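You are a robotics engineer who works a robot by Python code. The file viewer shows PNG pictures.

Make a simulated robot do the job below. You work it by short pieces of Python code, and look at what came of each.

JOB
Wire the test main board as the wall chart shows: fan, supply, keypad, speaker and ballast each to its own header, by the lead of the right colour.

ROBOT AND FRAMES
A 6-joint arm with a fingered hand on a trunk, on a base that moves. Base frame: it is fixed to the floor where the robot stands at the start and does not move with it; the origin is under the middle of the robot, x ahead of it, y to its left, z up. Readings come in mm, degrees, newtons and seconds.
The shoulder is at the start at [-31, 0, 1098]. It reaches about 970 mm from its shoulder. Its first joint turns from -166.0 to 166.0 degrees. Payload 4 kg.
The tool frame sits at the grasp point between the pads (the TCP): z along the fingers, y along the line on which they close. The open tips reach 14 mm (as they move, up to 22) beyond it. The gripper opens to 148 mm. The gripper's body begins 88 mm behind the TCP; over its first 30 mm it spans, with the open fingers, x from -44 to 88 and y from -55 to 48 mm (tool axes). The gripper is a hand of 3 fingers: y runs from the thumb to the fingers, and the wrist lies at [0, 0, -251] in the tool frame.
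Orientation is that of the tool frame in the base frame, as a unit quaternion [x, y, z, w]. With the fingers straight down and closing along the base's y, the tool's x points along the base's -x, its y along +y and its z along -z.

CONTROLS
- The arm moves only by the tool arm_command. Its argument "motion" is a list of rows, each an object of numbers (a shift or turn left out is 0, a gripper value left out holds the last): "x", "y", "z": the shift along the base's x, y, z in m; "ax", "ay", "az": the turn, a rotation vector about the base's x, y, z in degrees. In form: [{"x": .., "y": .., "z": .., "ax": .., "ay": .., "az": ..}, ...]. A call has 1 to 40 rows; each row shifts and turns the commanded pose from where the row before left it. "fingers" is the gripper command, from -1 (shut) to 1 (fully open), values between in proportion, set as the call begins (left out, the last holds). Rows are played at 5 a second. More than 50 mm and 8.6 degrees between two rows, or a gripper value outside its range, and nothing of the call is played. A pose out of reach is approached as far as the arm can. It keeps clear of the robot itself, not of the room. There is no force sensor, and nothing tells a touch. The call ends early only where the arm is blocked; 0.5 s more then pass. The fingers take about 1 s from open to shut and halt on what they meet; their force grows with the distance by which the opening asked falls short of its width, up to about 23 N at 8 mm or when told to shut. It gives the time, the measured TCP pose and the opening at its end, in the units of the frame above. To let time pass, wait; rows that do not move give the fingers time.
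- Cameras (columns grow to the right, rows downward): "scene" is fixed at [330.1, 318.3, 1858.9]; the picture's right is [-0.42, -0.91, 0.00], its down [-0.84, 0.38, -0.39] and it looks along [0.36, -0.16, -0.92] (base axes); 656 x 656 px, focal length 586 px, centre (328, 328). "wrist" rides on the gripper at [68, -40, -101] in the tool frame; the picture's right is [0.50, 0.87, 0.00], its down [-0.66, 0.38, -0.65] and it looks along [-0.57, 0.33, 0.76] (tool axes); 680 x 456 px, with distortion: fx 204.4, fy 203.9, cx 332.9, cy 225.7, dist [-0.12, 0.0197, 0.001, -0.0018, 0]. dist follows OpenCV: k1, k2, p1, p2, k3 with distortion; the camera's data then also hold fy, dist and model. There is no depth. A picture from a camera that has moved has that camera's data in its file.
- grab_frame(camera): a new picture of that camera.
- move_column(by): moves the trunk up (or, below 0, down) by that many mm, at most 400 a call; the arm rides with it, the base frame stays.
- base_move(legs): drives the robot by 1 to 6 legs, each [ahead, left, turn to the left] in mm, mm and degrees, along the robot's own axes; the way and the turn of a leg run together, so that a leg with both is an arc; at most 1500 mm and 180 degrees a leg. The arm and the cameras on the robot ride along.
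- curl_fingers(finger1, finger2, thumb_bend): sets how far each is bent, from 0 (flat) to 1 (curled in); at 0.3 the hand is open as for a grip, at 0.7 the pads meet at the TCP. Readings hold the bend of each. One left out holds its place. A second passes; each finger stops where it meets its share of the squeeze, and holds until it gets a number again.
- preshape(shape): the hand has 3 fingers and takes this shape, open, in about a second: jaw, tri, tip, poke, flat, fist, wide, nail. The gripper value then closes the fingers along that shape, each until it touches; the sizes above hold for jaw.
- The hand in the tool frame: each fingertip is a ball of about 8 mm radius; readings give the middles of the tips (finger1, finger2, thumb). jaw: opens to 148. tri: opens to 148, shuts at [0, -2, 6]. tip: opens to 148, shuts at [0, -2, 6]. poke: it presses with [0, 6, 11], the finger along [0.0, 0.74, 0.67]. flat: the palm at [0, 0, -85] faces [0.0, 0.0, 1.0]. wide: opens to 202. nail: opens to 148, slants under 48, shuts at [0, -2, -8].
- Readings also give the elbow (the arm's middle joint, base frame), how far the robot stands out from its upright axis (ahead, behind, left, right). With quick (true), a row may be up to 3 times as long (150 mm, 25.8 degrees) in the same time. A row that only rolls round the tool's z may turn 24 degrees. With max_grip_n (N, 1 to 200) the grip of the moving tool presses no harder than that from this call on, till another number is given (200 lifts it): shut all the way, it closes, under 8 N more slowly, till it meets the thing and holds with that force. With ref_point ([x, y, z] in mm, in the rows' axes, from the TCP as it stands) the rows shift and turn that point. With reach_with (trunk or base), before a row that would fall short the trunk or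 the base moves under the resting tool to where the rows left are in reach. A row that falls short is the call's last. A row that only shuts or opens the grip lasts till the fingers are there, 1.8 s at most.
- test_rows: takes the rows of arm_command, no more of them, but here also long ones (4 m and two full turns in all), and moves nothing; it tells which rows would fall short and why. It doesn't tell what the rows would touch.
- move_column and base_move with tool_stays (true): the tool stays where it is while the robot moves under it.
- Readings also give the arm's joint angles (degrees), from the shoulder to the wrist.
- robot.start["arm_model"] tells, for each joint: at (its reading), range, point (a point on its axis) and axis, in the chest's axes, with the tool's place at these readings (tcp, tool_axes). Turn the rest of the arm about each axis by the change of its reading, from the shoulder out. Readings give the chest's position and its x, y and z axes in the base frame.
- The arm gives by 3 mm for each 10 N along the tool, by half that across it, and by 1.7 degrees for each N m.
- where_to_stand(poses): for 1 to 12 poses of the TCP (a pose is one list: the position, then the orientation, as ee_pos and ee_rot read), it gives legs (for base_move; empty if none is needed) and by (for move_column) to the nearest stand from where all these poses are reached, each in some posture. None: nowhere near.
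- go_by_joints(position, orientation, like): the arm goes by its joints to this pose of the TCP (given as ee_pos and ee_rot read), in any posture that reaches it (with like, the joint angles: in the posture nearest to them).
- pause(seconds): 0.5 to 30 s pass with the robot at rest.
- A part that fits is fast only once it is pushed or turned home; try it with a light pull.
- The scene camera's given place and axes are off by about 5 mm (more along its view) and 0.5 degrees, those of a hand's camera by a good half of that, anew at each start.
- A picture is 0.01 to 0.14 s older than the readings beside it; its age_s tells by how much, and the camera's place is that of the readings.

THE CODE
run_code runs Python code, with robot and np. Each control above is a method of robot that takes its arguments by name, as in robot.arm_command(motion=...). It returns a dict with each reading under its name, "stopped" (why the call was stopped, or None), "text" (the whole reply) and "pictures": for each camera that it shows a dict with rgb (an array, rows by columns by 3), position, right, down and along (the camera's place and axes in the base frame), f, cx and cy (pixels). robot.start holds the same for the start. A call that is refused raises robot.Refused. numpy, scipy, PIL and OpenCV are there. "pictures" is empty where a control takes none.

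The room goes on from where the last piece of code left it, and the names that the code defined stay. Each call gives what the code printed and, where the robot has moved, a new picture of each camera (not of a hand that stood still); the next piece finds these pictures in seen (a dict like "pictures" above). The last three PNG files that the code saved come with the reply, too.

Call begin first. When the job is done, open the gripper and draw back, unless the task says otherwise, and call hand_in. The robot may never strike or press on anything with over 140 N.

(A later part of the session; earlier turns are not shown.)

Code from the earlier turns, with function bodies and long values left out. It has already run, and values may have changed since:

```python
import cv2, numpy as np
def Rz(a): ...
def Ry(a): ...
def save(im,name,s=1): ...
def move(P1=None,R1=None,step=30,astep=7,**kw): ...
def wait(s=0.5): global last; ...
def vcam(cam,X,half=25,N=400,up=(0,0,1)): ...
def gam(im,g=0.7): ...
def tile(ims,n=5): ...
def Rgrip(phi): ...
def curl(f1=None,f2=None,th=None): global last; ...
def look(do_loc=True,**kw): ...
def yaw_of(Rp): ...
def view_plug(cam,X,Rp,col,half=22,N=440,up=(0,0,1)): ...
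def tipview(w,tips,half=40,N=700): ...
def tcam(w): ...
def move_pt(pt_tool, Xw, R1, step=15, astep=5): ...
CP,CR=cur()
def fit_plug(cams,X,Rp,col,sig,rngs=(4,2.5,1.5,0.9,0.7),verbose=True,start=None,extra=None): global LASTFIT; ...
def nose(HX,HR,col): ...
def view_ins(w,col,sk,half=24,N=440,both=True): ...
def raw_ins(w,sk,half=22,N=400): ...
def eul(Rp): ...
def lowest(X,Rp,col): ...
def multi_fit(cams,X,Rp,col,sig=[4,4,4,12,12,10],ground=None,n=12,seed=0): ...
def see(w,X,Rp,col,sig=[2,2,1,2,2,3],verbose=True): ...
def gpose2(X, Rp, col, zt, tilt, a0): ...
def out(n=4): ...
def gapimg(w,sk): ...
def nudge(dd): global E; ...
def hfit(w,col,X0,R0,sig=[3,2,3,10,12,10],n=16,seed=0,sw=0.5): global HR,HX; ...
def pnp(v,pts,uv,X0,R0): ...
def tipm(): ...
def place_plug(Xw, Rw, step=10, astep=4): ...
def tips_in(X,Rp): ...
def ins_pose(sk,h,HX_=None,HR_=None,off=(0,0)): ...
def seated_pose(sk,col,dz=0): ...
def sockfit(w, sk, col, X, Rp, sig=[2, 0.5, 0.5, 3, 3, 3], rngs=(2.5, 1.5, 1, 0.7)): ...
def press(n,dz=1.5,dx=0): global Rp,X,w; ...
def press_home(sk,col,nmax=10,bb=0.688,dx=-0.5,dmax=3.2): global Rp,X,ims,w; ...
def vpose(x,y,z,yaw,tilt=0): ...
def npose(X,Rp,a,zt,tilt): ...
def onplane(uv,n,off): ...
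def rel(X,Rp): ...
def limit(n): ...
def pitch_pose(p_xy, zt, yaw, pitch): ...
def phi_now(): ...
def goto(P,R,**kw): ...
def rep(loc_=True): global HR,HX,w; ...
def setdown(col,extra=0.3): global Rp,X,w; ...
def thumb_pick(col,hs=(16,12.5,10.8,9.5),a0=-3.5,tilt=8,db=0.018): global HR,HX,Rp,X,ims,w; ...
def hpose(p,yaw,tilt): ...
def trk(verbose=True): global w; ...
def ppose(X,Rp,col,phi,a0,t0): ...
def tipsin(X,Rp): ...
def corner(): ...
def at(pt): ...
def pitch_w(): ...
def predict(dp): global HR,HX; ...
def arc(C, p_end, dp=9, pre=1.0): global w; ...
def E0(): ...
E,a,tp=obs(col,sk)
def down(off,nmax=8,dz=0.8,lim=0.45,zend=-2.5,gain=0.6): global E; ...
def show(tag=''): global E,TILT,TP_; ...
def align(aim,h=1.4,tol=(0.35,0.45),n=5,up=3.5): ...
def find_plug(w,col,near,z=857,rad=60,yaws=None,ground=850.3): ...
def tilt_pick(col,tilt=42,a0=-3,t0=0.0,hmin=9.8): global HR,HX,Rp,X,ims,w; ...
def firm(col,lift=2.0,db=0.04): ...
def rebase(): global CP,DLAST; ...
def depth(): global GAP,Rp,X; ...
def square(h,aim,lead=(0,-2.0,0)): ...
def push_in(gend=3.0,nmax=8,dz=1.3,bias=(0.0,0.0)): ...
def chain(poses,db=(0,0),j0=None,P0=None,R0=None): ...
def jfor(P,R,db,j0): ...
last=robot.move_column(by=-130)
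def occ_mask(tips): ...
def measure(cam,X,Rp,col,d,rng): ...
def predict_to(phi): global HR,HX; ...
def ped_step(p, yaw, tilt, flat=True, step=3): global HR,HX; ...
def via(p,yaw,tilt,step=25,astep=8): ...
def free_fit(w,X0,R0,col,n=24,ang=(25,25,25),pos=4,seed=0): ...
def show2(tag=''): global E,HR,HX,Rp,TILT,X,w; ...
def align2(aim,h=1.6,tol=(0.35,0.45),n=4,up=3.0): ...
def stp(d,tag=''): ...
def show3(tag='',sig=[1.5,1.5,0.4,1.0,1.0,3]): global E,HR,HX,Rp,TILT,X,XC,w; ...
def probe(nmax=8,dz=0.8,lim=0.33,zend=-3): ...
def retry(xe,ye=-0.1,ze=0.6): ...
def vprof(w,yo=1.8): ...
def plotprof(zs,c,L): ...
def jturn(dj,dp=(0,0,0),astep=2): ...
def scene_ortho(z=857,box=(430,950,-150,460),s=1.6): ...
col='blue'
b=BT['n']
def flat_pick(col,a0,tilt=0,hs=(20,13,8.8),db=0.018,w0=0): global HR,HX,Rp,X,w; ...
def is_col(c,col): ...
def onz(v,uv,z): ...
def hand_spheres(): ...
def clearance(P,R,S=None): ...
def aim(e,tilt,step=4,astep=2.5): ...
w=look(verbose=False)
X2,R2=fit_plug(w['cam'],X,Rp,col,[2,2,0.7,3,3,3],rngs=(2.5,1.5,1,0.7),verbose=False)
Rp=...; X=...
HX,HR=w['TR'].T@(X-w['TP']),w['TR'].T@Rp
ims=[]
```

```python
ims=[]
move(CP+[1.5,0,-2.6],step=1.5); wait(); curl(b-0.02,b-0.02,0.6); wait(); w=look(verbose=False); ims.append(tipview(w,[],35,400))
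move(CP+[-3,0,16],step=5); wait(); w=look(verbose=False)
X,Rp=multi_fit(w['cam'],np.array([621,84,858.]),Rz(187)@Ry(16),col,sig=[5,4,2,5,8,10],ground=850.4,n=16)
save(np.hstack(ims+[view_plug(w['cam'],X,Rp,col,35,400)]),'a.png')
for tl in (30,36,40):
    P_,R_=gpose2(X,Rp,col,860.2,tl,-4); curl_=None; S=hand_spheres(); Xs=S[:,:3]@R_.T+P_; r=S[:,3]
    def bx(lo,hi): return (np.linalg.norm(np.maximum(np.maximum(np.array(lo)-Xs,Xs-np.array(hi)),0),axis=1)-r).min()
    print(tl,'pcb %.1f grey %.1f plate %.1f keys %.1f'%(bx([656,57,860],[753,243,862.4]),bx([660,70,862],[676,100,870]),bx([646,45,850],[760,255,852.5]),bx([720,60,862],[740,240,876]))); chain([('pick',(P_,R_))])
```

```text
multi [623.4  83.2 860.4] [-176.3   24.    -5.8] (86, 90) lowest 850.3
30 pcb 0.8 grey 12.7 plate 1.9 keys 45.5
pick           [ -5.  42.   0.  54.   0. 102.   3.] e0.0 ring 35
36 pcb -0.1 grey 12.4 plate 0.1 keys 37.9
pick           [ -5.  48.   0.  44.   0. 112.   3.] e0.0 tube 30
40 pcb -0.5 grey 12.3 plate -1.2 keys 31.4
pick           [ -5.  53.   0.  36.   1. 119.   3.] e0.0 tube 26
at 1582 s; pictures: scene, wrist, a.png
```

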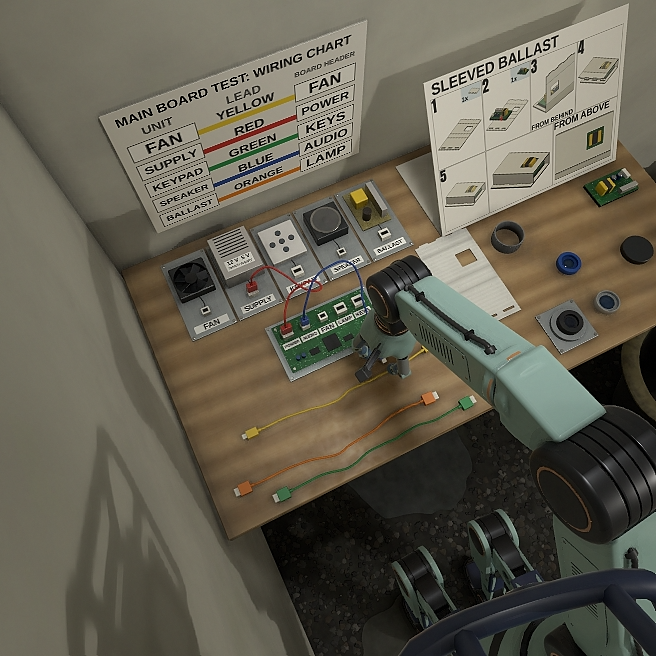

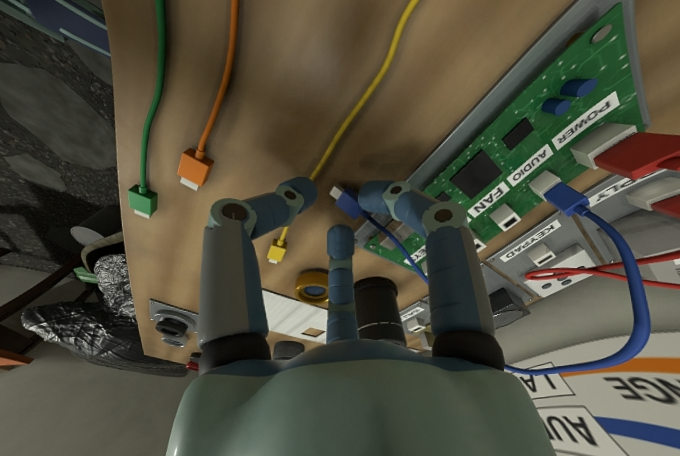

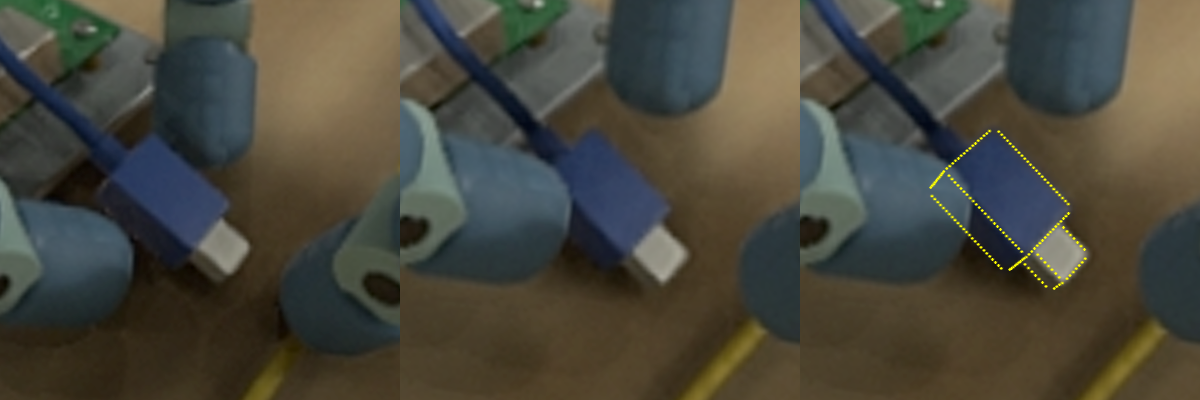

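```python
move(CP+[0,0,6]); tilt_pick(col,34,-5,-0.6,9.6); print(phi_now(),HR[:,1].round(2))
```

```text
see [624.6  84.  860.3] [-173.8   22.7   -4.6] 22 31
[[-12.7, -17.0, 13.8], [-11.5, 18.3, 17.1]] [-1.8 -0.7  0.6] 31
  see [624.2  83.6 860.2] [-173.6   25.9   -5.2] 35 42
[[-8.0, -16.9, 1.2], [-8.0, 18.3, 4.4]] [-2.2 -1.5 -0.9] 26
  see [624.2  83.2 860.4] [-175.2   27.3   -6.2] 35 46
[[-6.2, -17.2, -1.9], [-7.1, 18.0, 1.4]] [-2.2 -1.9 -0.6] 24
  see [624.3  83.5 860.6] [-174.1   27.8   -5.2] 33 41
[[-5.8, -15.8, -4.3], [-4.8, 16.9, -1.2]] [-1.1 -2.  -1.2] [-5.5, 46.9, 0.0, 45.9, 0.0, 109.2, 1.8]
61.92431167592193 [-0.99  0.1   0.03]
at 1590 s; pictures: scene, wrist, a.png, b.png
```

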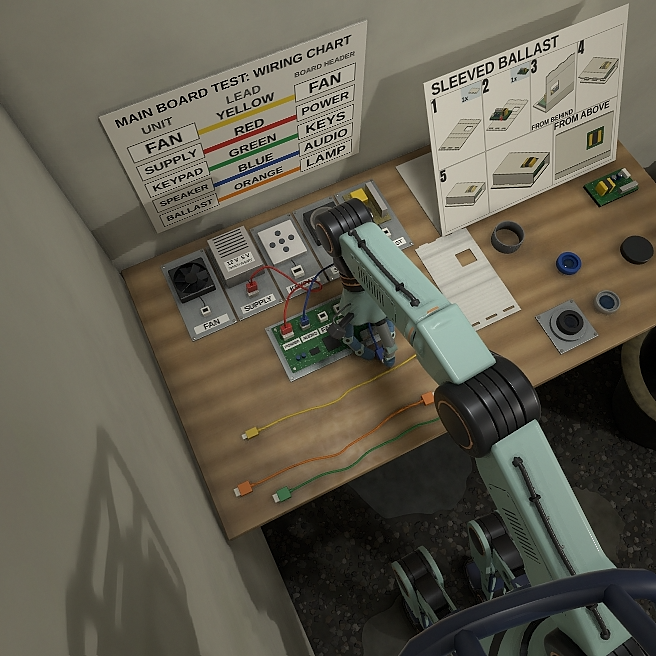

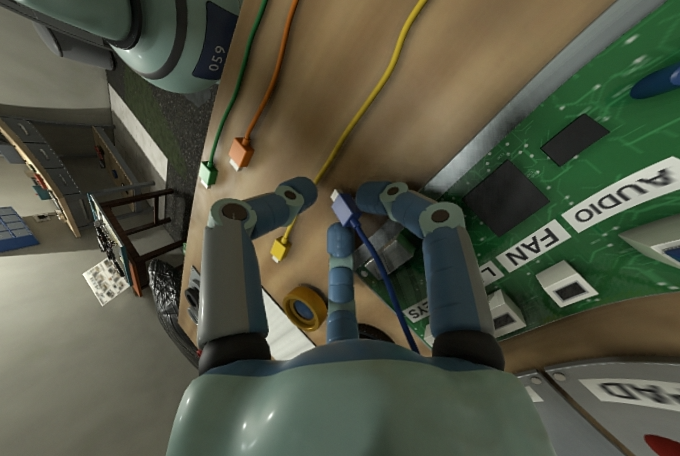

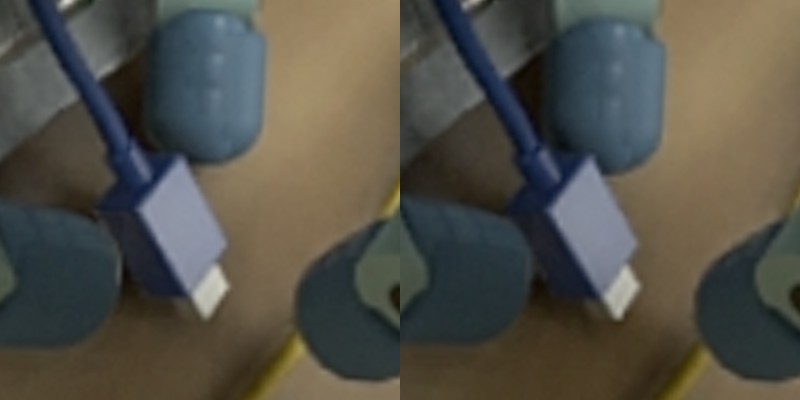

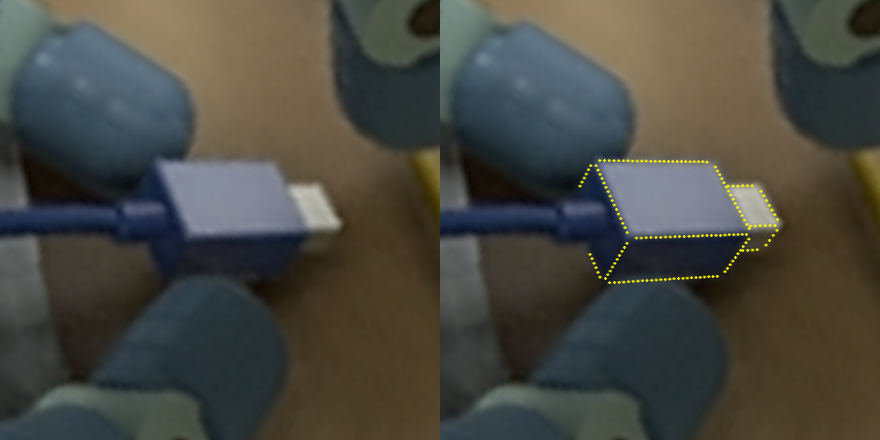

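```python
ims=[]
def fine(phi,a0,t0,n=2):
    global X,Rp,w,HX,HR
    for i in range(n):
        R1=Rp@Rgrip(phi).T@w['TR'].T@CR; pt=tipm()
        move_pt(pt,CP+CR@pt+(X+Rp@[a0,0,t0]-at(pt)),R1,step=2,astep=2); wait(); w=look(verbose=False); X,Rp=see(w,X,Rp,col,sig=[2,2,1.2,3,3,3]); tp=np.array(tipsin(X,Rp)); print(tp.tolist())
        if np.abs(tp.mean(0)-[a0,0,t0]).max()<1.0: break
    HX,HR=w['TR'].T@(X-w['TP']),w['TR'].T@Rp
fine(60,-5.5,-0.8)
curl(b+0.028,b+0.028,0.6); wait(); trk(); print(last['bend'],last['fingertips'][:2])
move(CP+[-4,0,12],step=4); wait(); trk(); print(last['bend'],last['fingertips'][:2])
save(np.hstack(ims+[view_plug(tcam(w),HX,HR,col,30,400,(0,0,-1))[:,400:]]),'a.png')
```

```text
see [624.   83.4 861. ] [-174.2   27.7   -5.6] 30 38
[[-5.4, -17.1, -1.2], [-5.3, 15.8, -1.3]]
  X [ 1.3  4.3 11.9] phi 53.0 w [-1.   -0.01  0.03] inl 26 / 34 tips [[-5.6, -12.1, 0.0], [-5.3, 12.3, -0.2]]
[0.66, 0.66, 0.6] [[13.2, 7.8, 7.1], [-11.1, 7.5, 8.2]]
  X [ 1.4  4.7 11.4] phi 53.7 w [-1.   -0.02  0.04] inl 28 / 39 tips [[-4.7, -12.0, -0.0], [-4.8, 12.3, -0.3]]
[0.66, 0.66, 0.6] [[13.2, 7.8, 7.1], [-11.1, 7.5, 8.2]]
at 1595 s; pictures: scene, wrist, a.png
```

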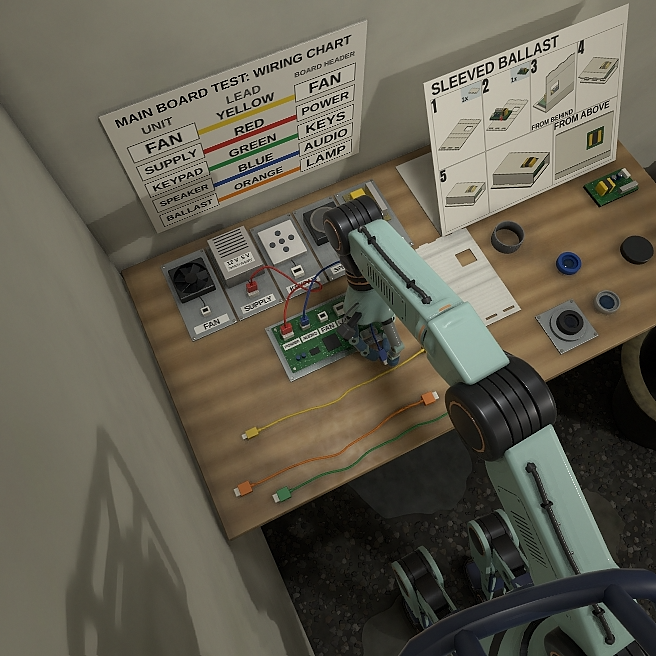

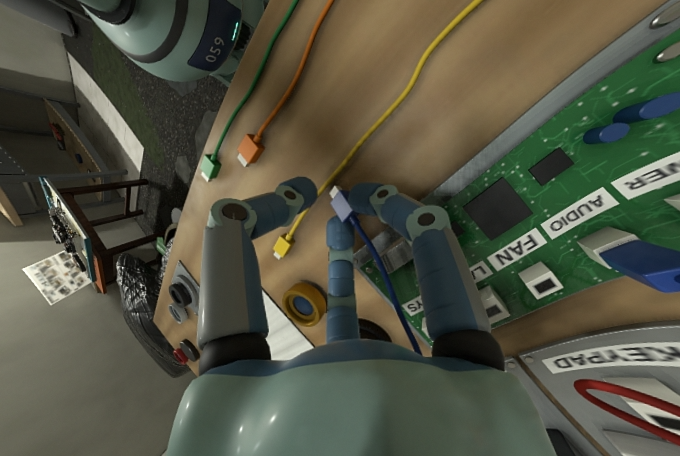

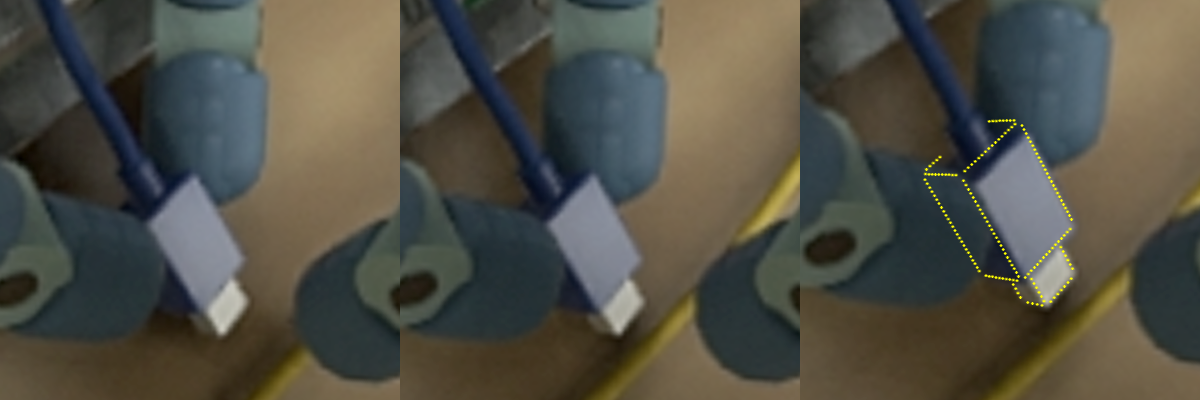

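```python
sk='uSPEAKER'; ims=[]; raws=[]; sg=[1.5,1.5,1.5,3,3,3]
via([630,86,905],184,12); via([700,86,940],182,-10); via([785,78,945],182,-25); wait(); trk(); print(last['fingertips'][:2]); ims=[]
if LASTFIT['inl']>35:
    goto(*ins_pose(sk,16,off=(-2,0)),step=15); wait(); show3('',sg); print(last['joint angles'],w['nf'],phi_now(),last['fingertips'][:2])
save(np.hstack([raw_ins(w,sk,26,500),view_ins(w,col,sk,26,500,False)]),'b.png')
```

```text
X [ 1.1  4.2 12.3] phi 57.0 w [-1.    0.04  0.07] inl 63 / 65 tips [[-5.9, -12.3, -1.0], [-5.7, 12.0, 0.2]]
[[13.2, 7.8, 7.1], [-11.1, 7.5, 8.2]]
 E [-2.06 -0.04 14.53] ifrim [ 14.91 -13.  ] tilt [1.2 1.1 0.4] tips [[-5.6, -12.3, -0.9], [-5.9, 12.0, 0.5]] inl 60 elev 34 d [-1.4 -1.3 -1.5]
[-3.8, 30.3, 0.0, 71.4, -9.8, 34.1, 11.9] 15 55.73882586962033 [[13.2, 7.8, 7.1], [-11.1, 7.5, 8.2]]
at 1602 s; pictures: scene, wrist, b.png
```

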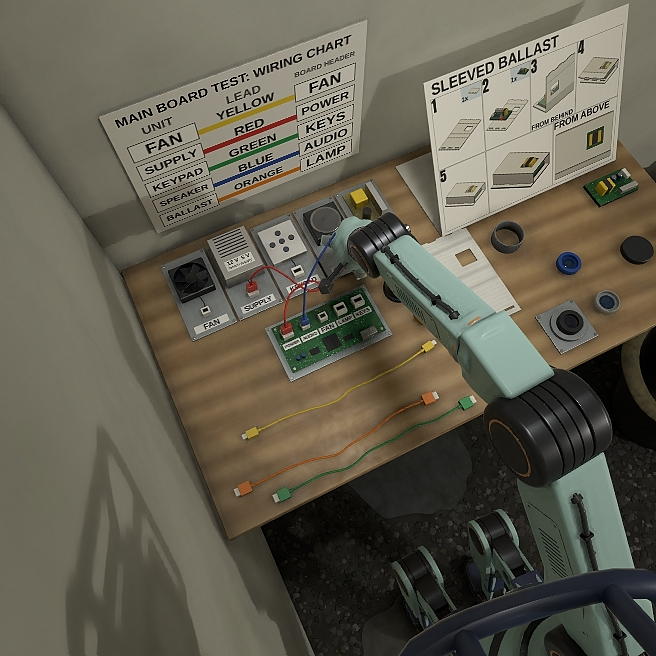

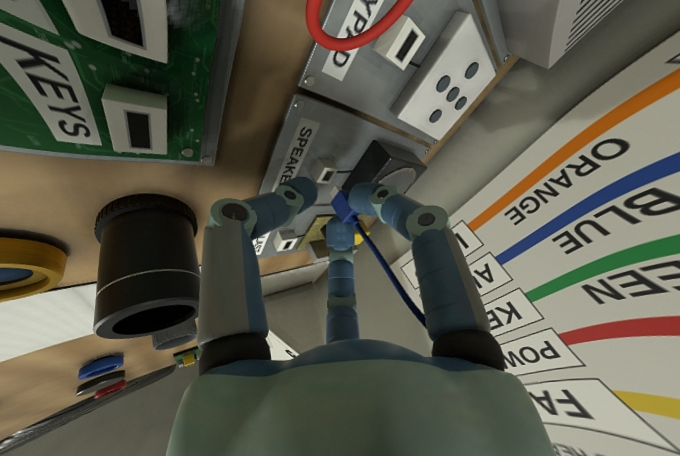

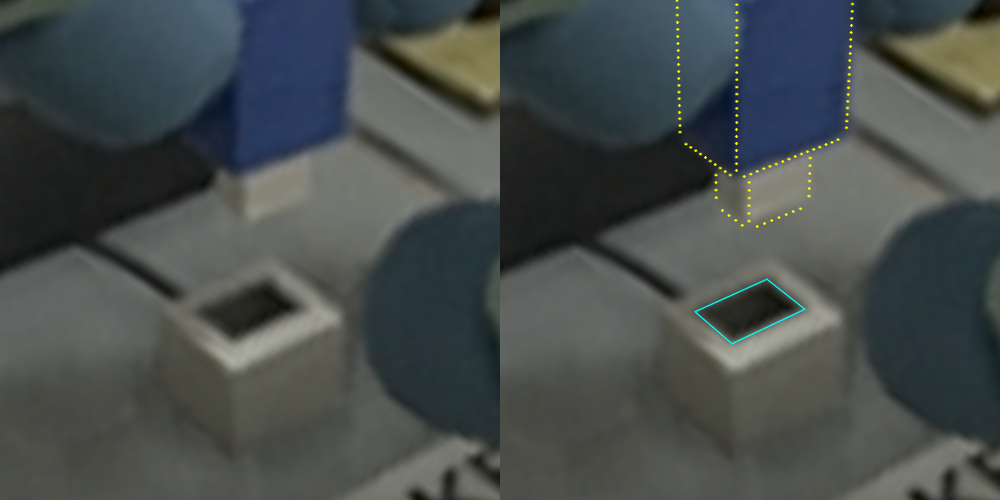

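```python
ims=[];raws=[]; s2=[1,1,1,2,2,2]
TL=[-7,11,0]
aim([-1.6,-1.6,5],TL); show3('',sg)
aim([-1.6,-1.6,1.6],TILT); show3('',s2)
for i in range(3):
    move(CP+[0.5*(-1.6-E[0]),0.5*(-1.6-E[1]),-max(0.7,min(1.3,E[2]-0.1))]); wait(); z0=E[2]; show3('down',s2)
    if E[2]<0.45: break
print('in hand',(w['TR']@nose(HX,HR,col)).round(1))
for d in ([1.0,1.0,0],[1.0,1.0,-0.2],[0.7,0.7,-0.2]):
    move(CP+d); wait(); show3('slide',s2); print('   in hand',(w['TR']@nose(HX,HR,col)).round(1))
ims=ims[-5:];raws=raws[-5:];out(5); print(last['bend'],last['fingertips'][:2])
```

```text
E [-0.48 -1.77  4.65] ifrim [ 3.9  -6.38] tilt [-7.7  9.7 -0.4] tips [[-6.2, -12.8, -0.4], [-6.2, 11.5, 0.9]] inl 68 elev 36 d [-1.2 -0.6 -1.4]
 E [-1.63 -2.04  1.5 ] ifrim [-0.23 -3.54] tilt [-8.3  9.9 -1.1] tips [[-6.4, -12.9, 0.0], [-6.2, 11.4, 1.0]] inl 70 elev 36 d [-1.4 -0.8 -1.3]
down E [-1.21 -1.59  0.68] ifrim [-0.56 -2.27] tilt [-9.  10.2 -1.3] tips [[-6.6, -13.0, 0.3], [-6.1, 11.3, 1.1]] inl 70 elev 36 d [-1.  -0.1 -0.9]
down E [-1.2  -1.66  0.35] ifrim [-0.87 -2.01] tilt [-9.6  9.1 -1.2] tips [[-6.1, -12.7, 0.7], [-5.8, 11.1, 1.7]] inl 70 elev 36 d [-1.8  0.3 -0.6]
in hand [  7.5  -4.8 -27.4]
slide E [-1.03 -1.93  0.14] ifrim [-0.89 -2.08] tilt [-9.8  9.2 -1.2] tips [[-6.3, -12.9, 1.0], [-6.0, 10.9, 2.0]] inl 71 elev 36 d [-2.9 -0.7 -0.6]
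   in hand [  7.7  -5.1 -27.5]
slide E [-0.86 -1.12 -0.06] ifrim [-0.91 -1.06] tilt [-10.8  12.3  -1.5] tips [[-6.5, -13.0, 0.9], [-6.6, 11.5, 2.0]] inl 70 elev 36 d [-2.4 -0.5 -0.9]
   in hand [  6.4  -5.6 -27.2]
slide E [-0.76 -1.16 -0.01] ifrim [-0.77 -1.14] tilt [-11.8  14.8  -0.9] tips [[-7.5, -12.8, 1.5], [-6.1, 12.0, 1.4]] inl 70 elev 36 d [-2.  -0.8 -1. ]
   in hand [  5.4  -6.  -26.9]
[0.66, 0.66, 0.6] [[12.6, 7.6, 6.6], [-12.2, 8.4, 8.0]]
at 1610 s; pictures: scene, wrist, a.png
```

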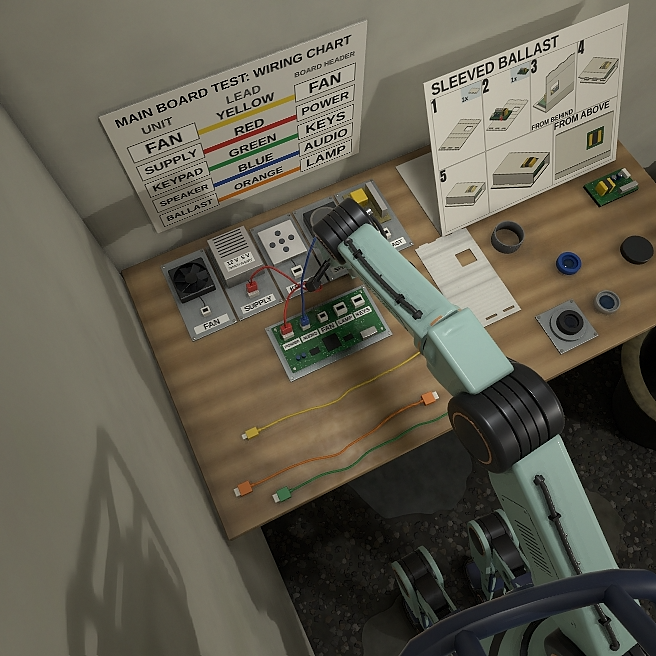

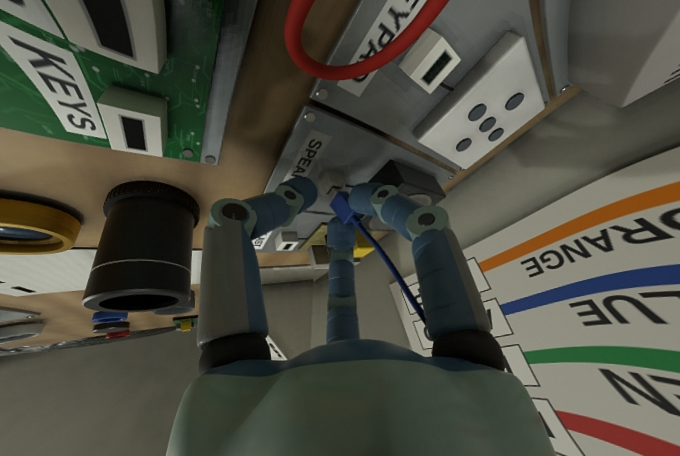

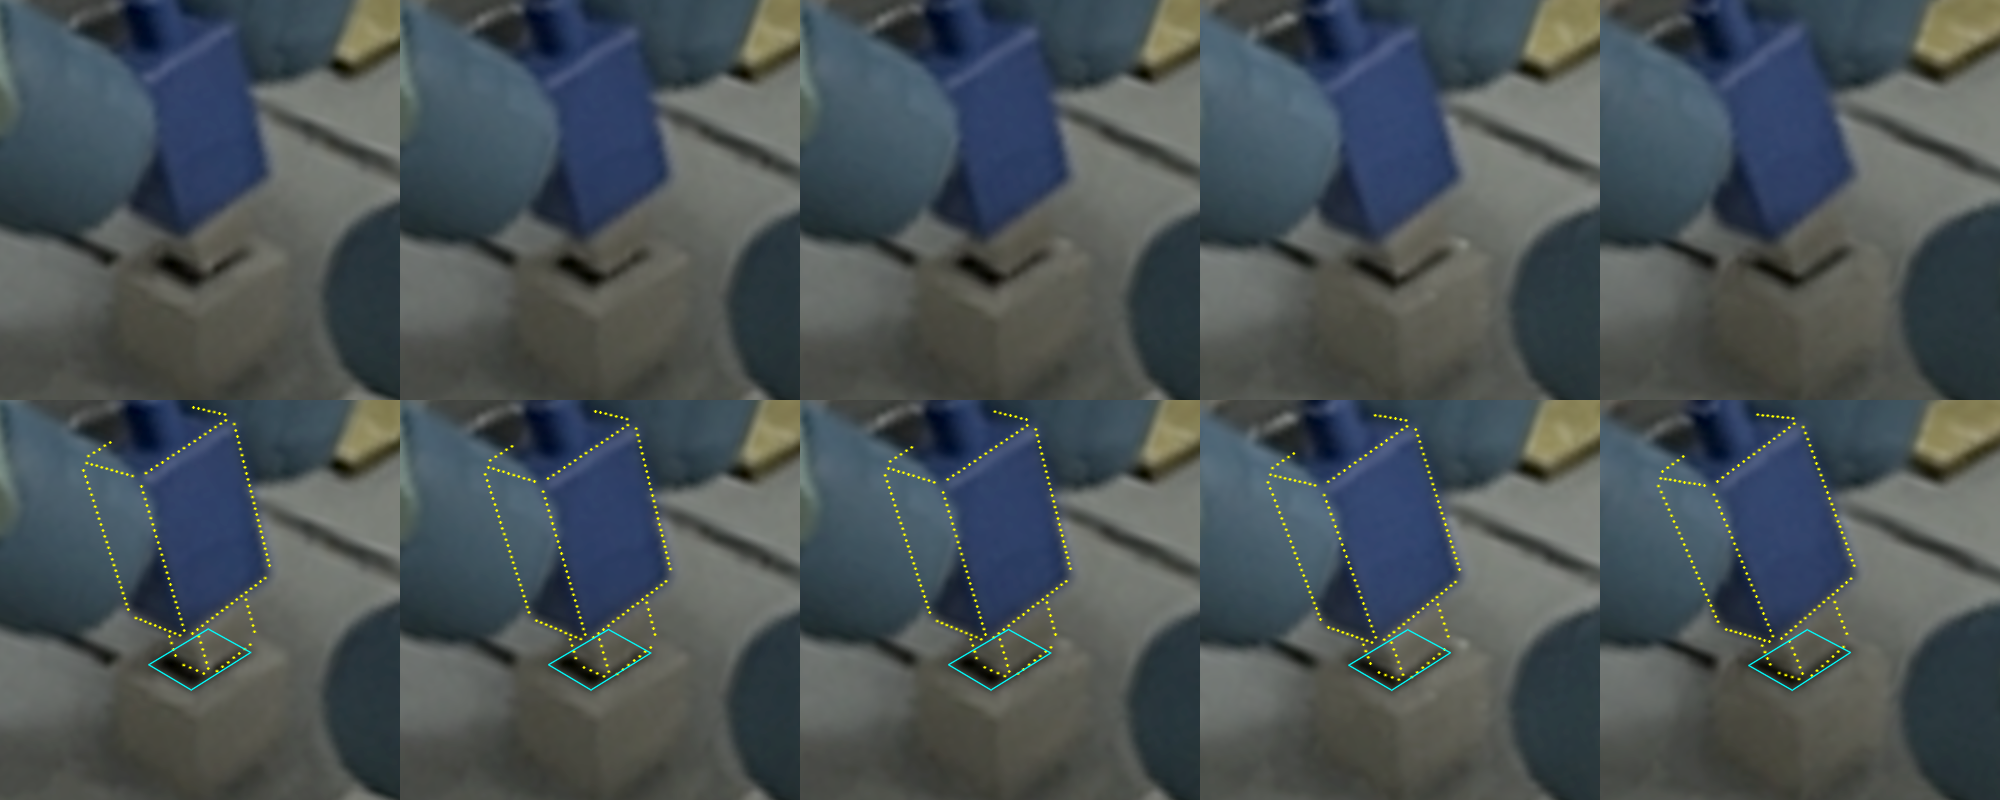

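```python
ims=[];raws=[]
move(CP+[0,0,0.9]); wait(); show3('unload',s2)
for i in range(3):
    if abs(E[0])<0.35 and abs(E[1])<0.45: break
    move(CP+[0.8*(0.1-E[0]),0.8*(0.1-E[1]),0.5*(0.6-E[2])]); wait(); show3('centre',s2)
out(4); print(last['bend'],last['fingertips'][:2])
```

```text
unload E [-0.96 -0.65  0.11] ifrim [-0.87 -0.76] tilt [-12.   15.6  -0.4] tips [[-7.7, -12.9, 1.2], [-6.3, 12.0, 1.4]] inl 70 elev 36 d [-1.8 -0.2 -1.7]
centre E [-0.36  0.38  0.62] ifrim [ 0.21 -0.25] tilt [-11.5  17.9  -0.7] tips [[-7.5, -12.7, 0.9], [-6.0, 12.5, 2.4]] inl 72 elev 36 d [-0.8 -0.2 -1.7]
centre E [-0.6   0.63  0.78] ifrim [ 0.11 -0.17] tilt [-11.1  18.2  -0.7] tips [[-7.3, -12.6, 0.8], [-6.0, 12.6, 2.3]] inl 74 elev 36 d [-1.1  0.  -1.7]
centre E [-0.66  0.88  1.01] ifrim [ 0.25 -0.14] tilt [-10.   19.8  -0.9] tips [[-7.0, -12.3, 0.3], [-6.5, 12.1, 2.0]] inl 68 elev 36 d [-0.7 -0.1 -1.6]
[0.66, 0.66, 0.6] [[12.6, 7.6, 6.6], [-11.8, 7.3, 7.0]]
at 1613 s; pictures: scene, wrist, a.png
```

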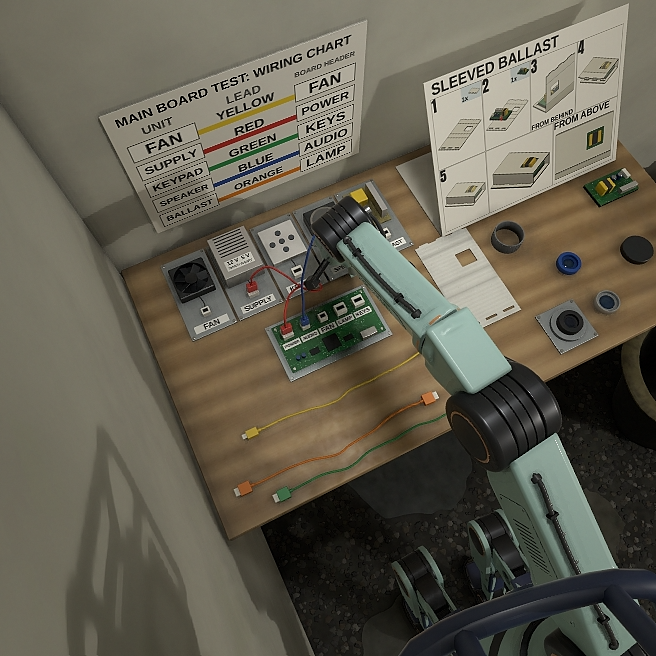

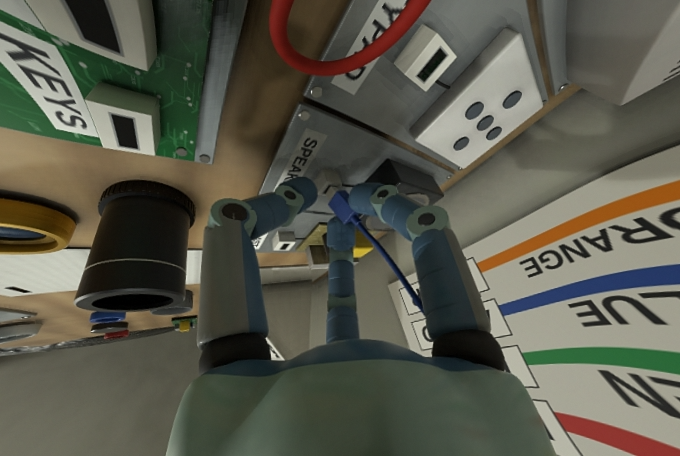

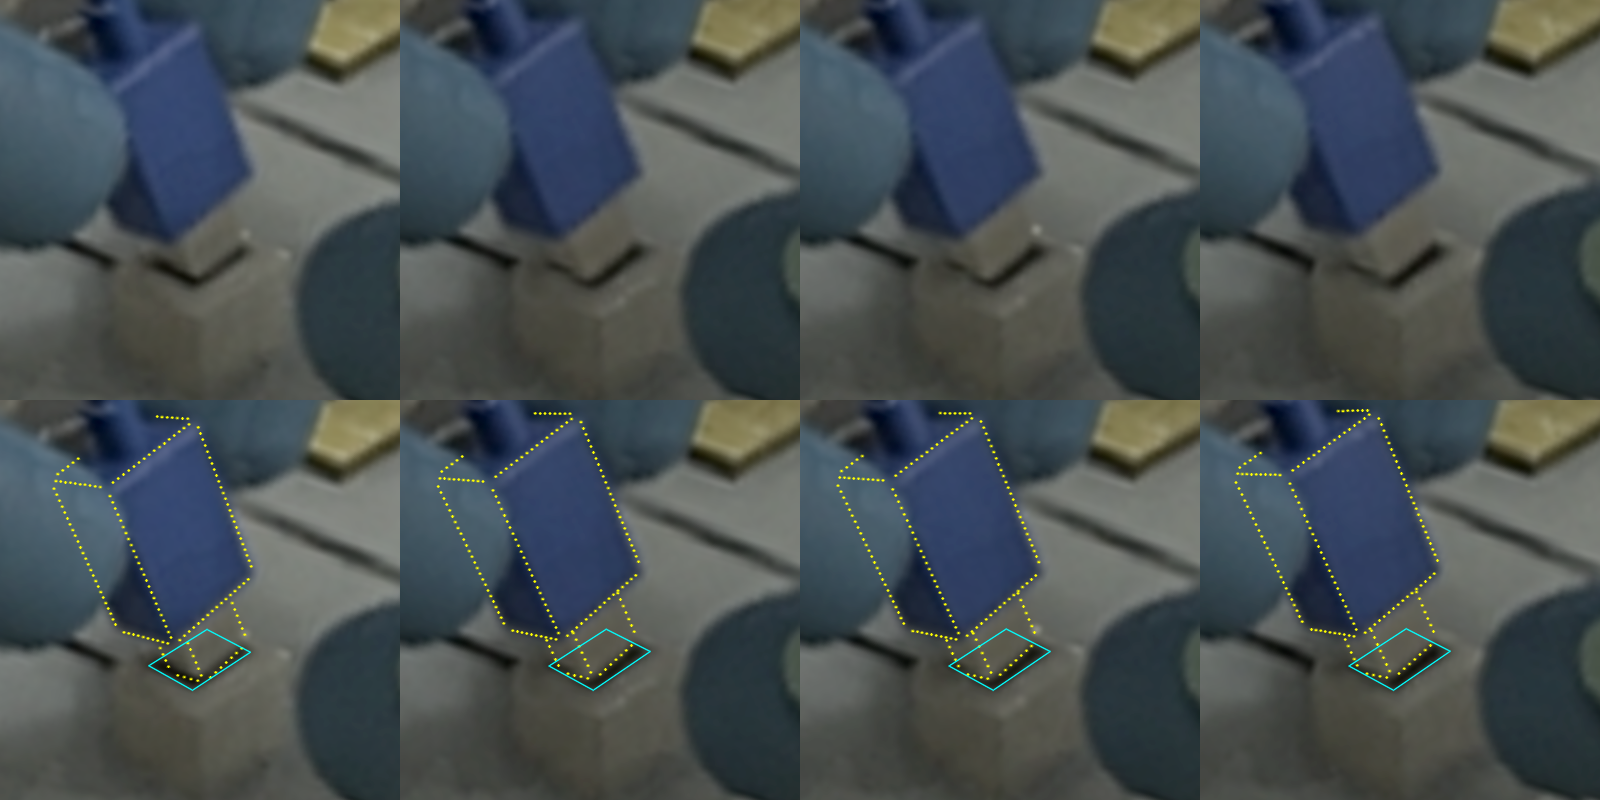

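```python
ims=[];raws=[]
move(CP+[-0.7,0,4],step=2); wait(); show3('up',sg); print(phi_now())
aim([10.8,0,4],[0,phi_now()*-1+62,0]); show3('',sg)
move(CP+[0,0,-2.6-E[2]],step=2); wait(); show3('',sg)
for i in range(5):
    move(CP+[-2.2,0,0.3],step=1.2); wait(); predict_to(phi_now()+(3.5 if E[0]<10.4 else 1)); show3('pivot',[1.5,1.5,1.5,3,4,3]); print(phi_now())
    if phi_now()>59 or LASTFIT['inl']<35: break
ims=ims[-4:];raws=raws[-4:];out(4); print(last['bend'],last['fingertips'][:2])
```

```text
up E [ 3.01 -0.67  3.3 ] ifrim [ 6.1  -3.98] tilt [-9.4 11.7 -0.5] tips [[-7.2, -12.8, 1.3], [-6.9, 11.1, 3.4]] inl 73 elev 36 d [-0.5 -1.1 -2.1]
54.88514523203439
 E [11.74  0.89  4.53] ifrim [16.09 -2.64] tilt [0.9 7.  0.4] tips [[-7.2, -12.9, 1.4], [-7.2, 11.5, 3.6]] inl 62 elev 39 d [ 0.2 -0.4 -1.3]
 E [11.43 -0.28 -3.39] ifrim [8.16 2.38] tilt [ 0.   6.7 -0.5] tips [[-7.4, -13.0, 1.7], [-7.1, 11.4, 3.5]] inl 64 elev 39 d [-0.3 -1.2 -2.1]
pivot E [ 9.09  0.11 -3.86] ifrim [5.37 3.14] tilt [-0.3  6.7 -1. ] tips [[-7.8, -13.2, 2.2], [-7.3, 11.2, 3.7]] inl 71 elev 39 d [-0.8 -0.5 -2.6]
55.34561983435986
pivot E [ 8.79  0.38 -3.16] ifrim [5.7  2.87] tilt [-0.2  3.7 -0.8] tips [[-6.6, -13.7, 1.5], [-7.8, 11.0, 2.1]] inl 71 elev 39 d [-0.2 -0.3 -2.2]
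58.429303972228844
pivot E [ 9.11  0.98 -2.39] ifrim [6.72 2.87] tilt [-0.4 -0.4 -0.5] tips [[-6.9, -13.9, 1.8], [-7.9, 10.8, 2.5]] inl 67 elev 38 d [ 0.2  0.6 -1.6]
62.401324999828425
[0.66, 0.66, 0.6] [[13.1, 7.5, 7.8], [-11.6, 8.5, 7.4]]
at 1622 s; pictures: scene, wrist, a.png
```

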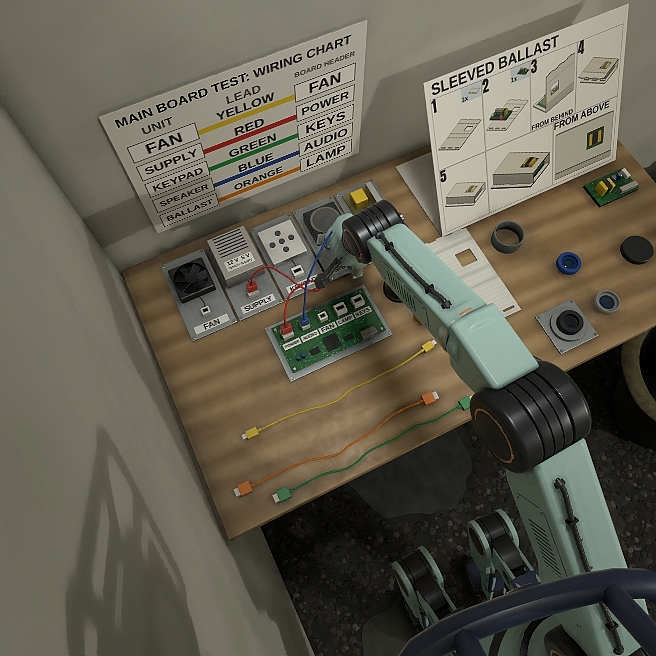

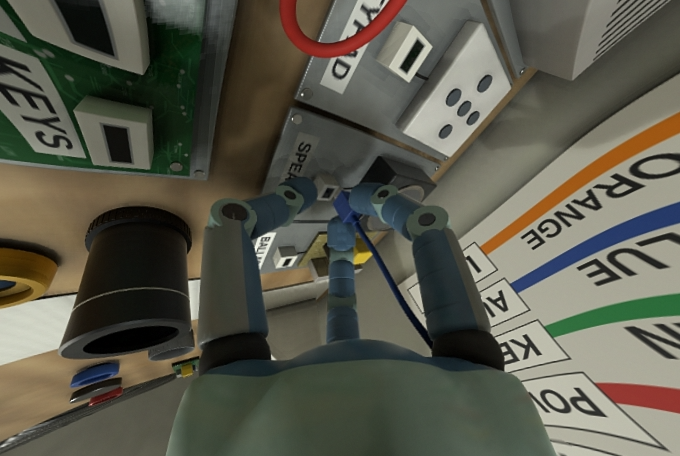

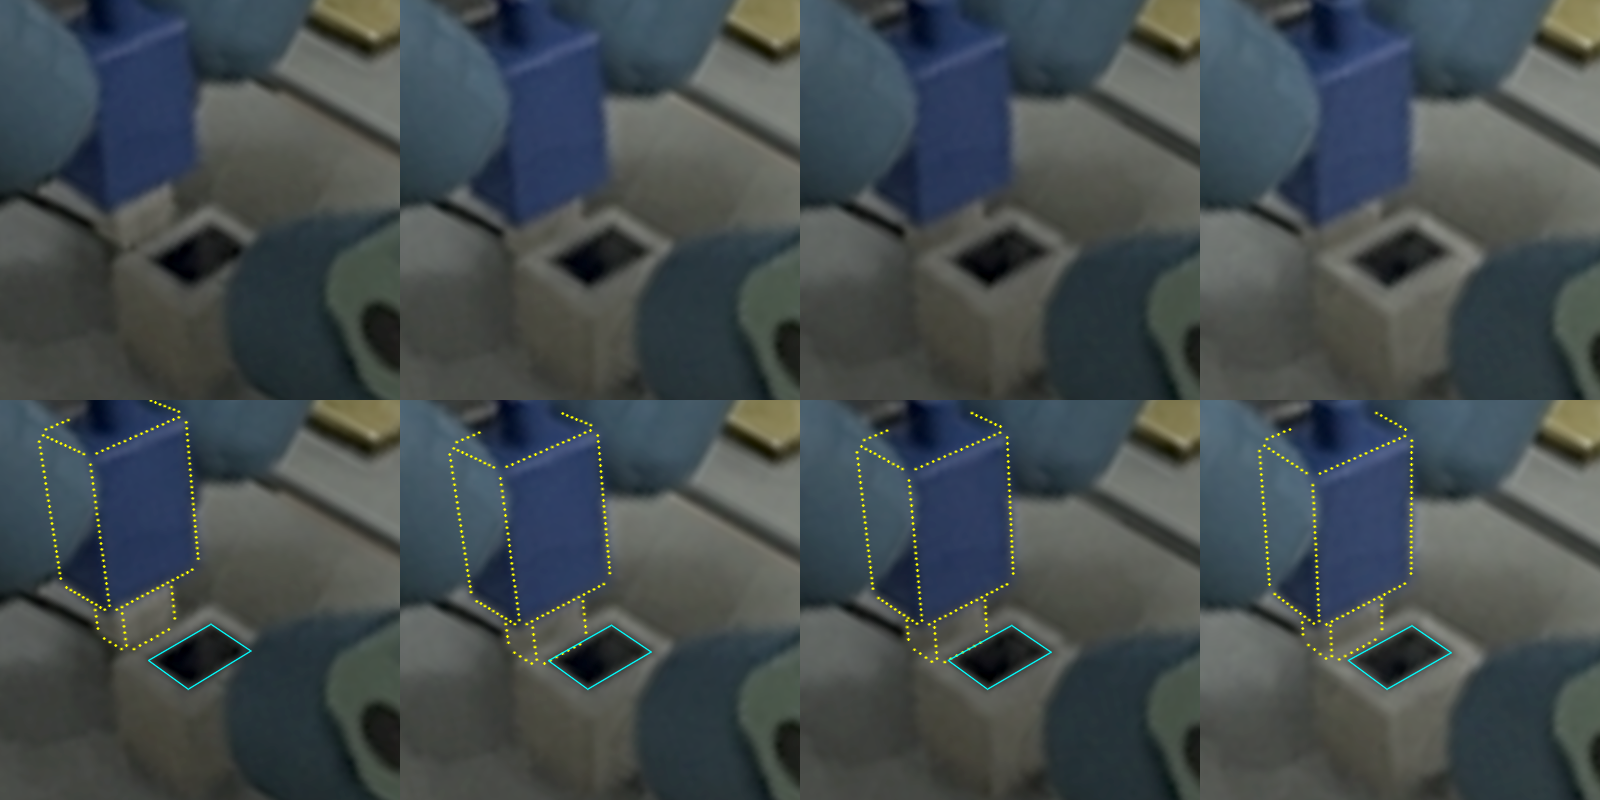

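```python
ims=[];raws=[]
move(CP+[2.5,0,2]); move(CP+[0,0,5]); wait(); show3('up',sg); print(phi_now())
aim([-1.3,-0.3,2.6],[-3,5,0]); show3('',sg)
for i in range(3):
    if abs(E[0]+1.2)<0.4 and abs(E[1]+0.2)<0.5 and E[2]<1.9: break
    move(CP+[0.85*(-1.2-E[0]),0.85*(-0.2-E[1]),0.8*(1.2-E[2])]); wait(); show3('centre',s2)
move(CP+[0.3,0.2,-0.4-E[2]]); wait(); show3('down',s2)
ims=ims[-4:];raws=raws[-4:];out(4); print(last['bend'],last['fingertips'][:2])
```

```text
up E [7.08 1.04 3.77] ifrim [10.72 -1.91] tilt [-0.1  5.9 -0.2] tips [[-6.6, -13.6, 1.4], [-7.8, 11.1, 2.3]] inl 63 elev 39 d [-1.3  0.2 -2.5]
56.16251467260986
 E [-1.47 -0.3   2.92] ifrim [ 1.59 -2.87] tilt [-3.   5.3 -0.2] tips [[-6.4, -13.6, 1.4], [-7.6, 11.1, 2.1]] inl 69 elev 36 d [-1.3  0.1 -2.4]
centre E [-0.54 -0.79  1.83] ifrim [ 1.39 -2.4 ] tilt [-3.1  5.2 -0.2] tips [[-6.4, -13.6, 1.3], [-7.6, 11.1, 2.1]] inl 71 elev 36 d [-0.6 -0.5 -2.1]
centre E [-1.55 -0.38  1.81] ifrim [ 0.35 -1.97] tilt [-3.2  5.7 -0.4] tips [[-6.5, -13.6, 1.5], [-7.7, 11.1, 2.2]] inl 69 elev 36 d [-0.9 -0.5 -1.6]
down E [-0.73 -0.51  0.11] ifrim [-0.62 -0.6 ] tilt [-2.6  5.7 -0.3] tips [[-6.2, -13.5, 1.5], [-7.7, 11.1, 2.2]] inl 61 elev 36 d [-0.4 -1.1 -1.2]
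[0.66, 0.66, 0.6] [[13.1, 7.5, 7.8], [-11.6, 8.5, 7.4]]
at 1628 s; pictures: scene, wrist, a.png
```

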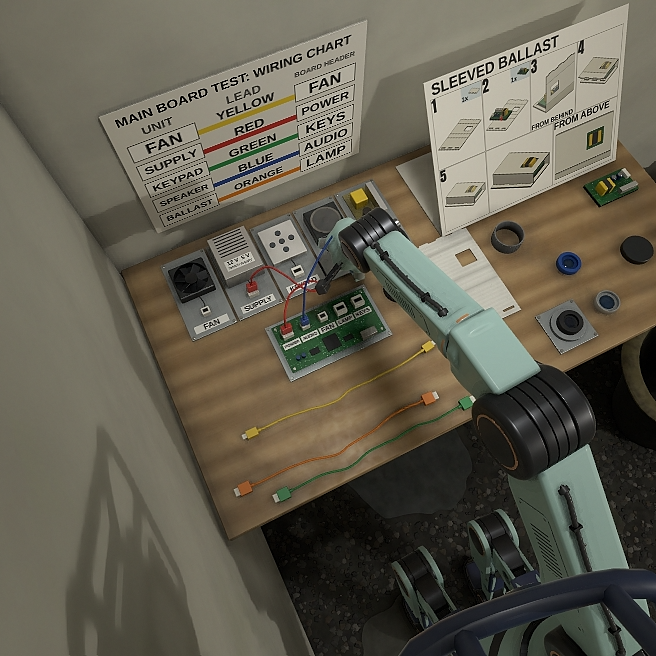

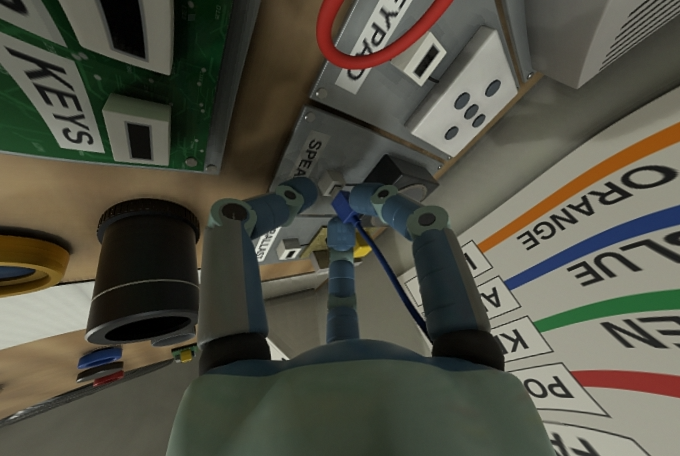

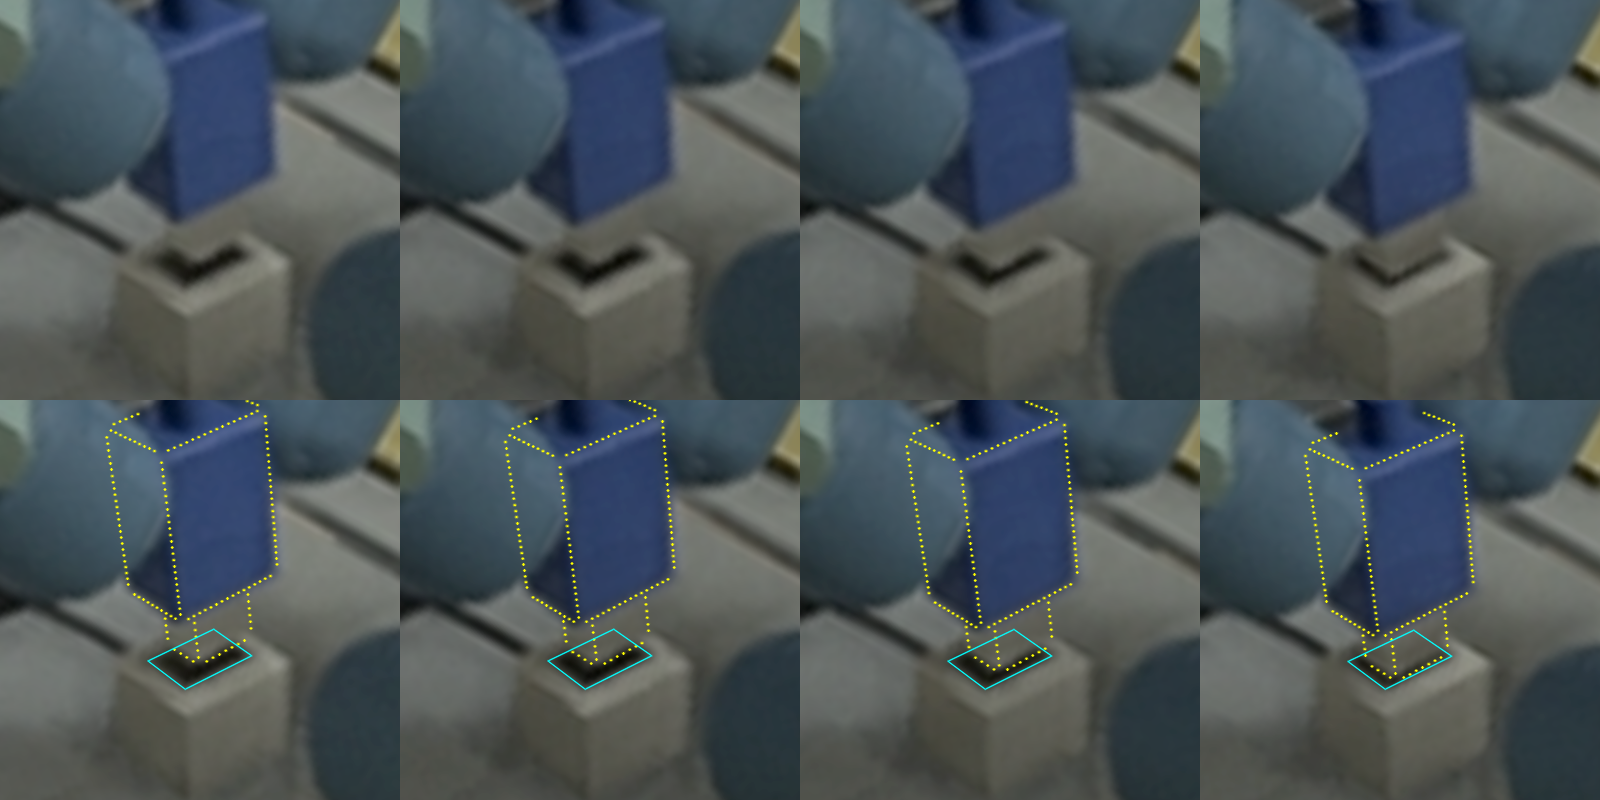

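```python
ims=[];raws=[]
show3('now'); out(1)
```

```text
now E [-0.74 -0.45  0.11] ifrim [-0.63 -0.54] tilt [-2.4  5.7 -0.3] tips [[-6.2, -13.6, 1.4], [-7.7, 11.1, 2.2]] inl 64 elev 36 d [-0.4 -1.1 -1.2]
at 1628 s; pictures: a.png
```

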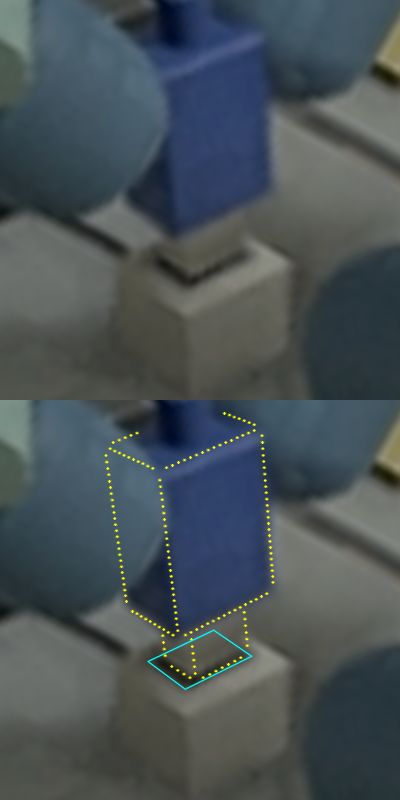

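```python
ims=[];raws=[]
move(CP+[0,0.4,-1.0]); wait(); show3('low')
out(1)
```

```text
low E [-1.03  0.08 -0.85] ifrim [-1.93  0.83] tilt [-3.7  5.2  0. ] tips [[-6.2, -13.7, 1.4], [-7.1, 11.0, 2.3]] inl 68 elev 36 d [-1.  -0.3 -1.5]
at 1629 s; pictures: scene, wrist, a.png
```

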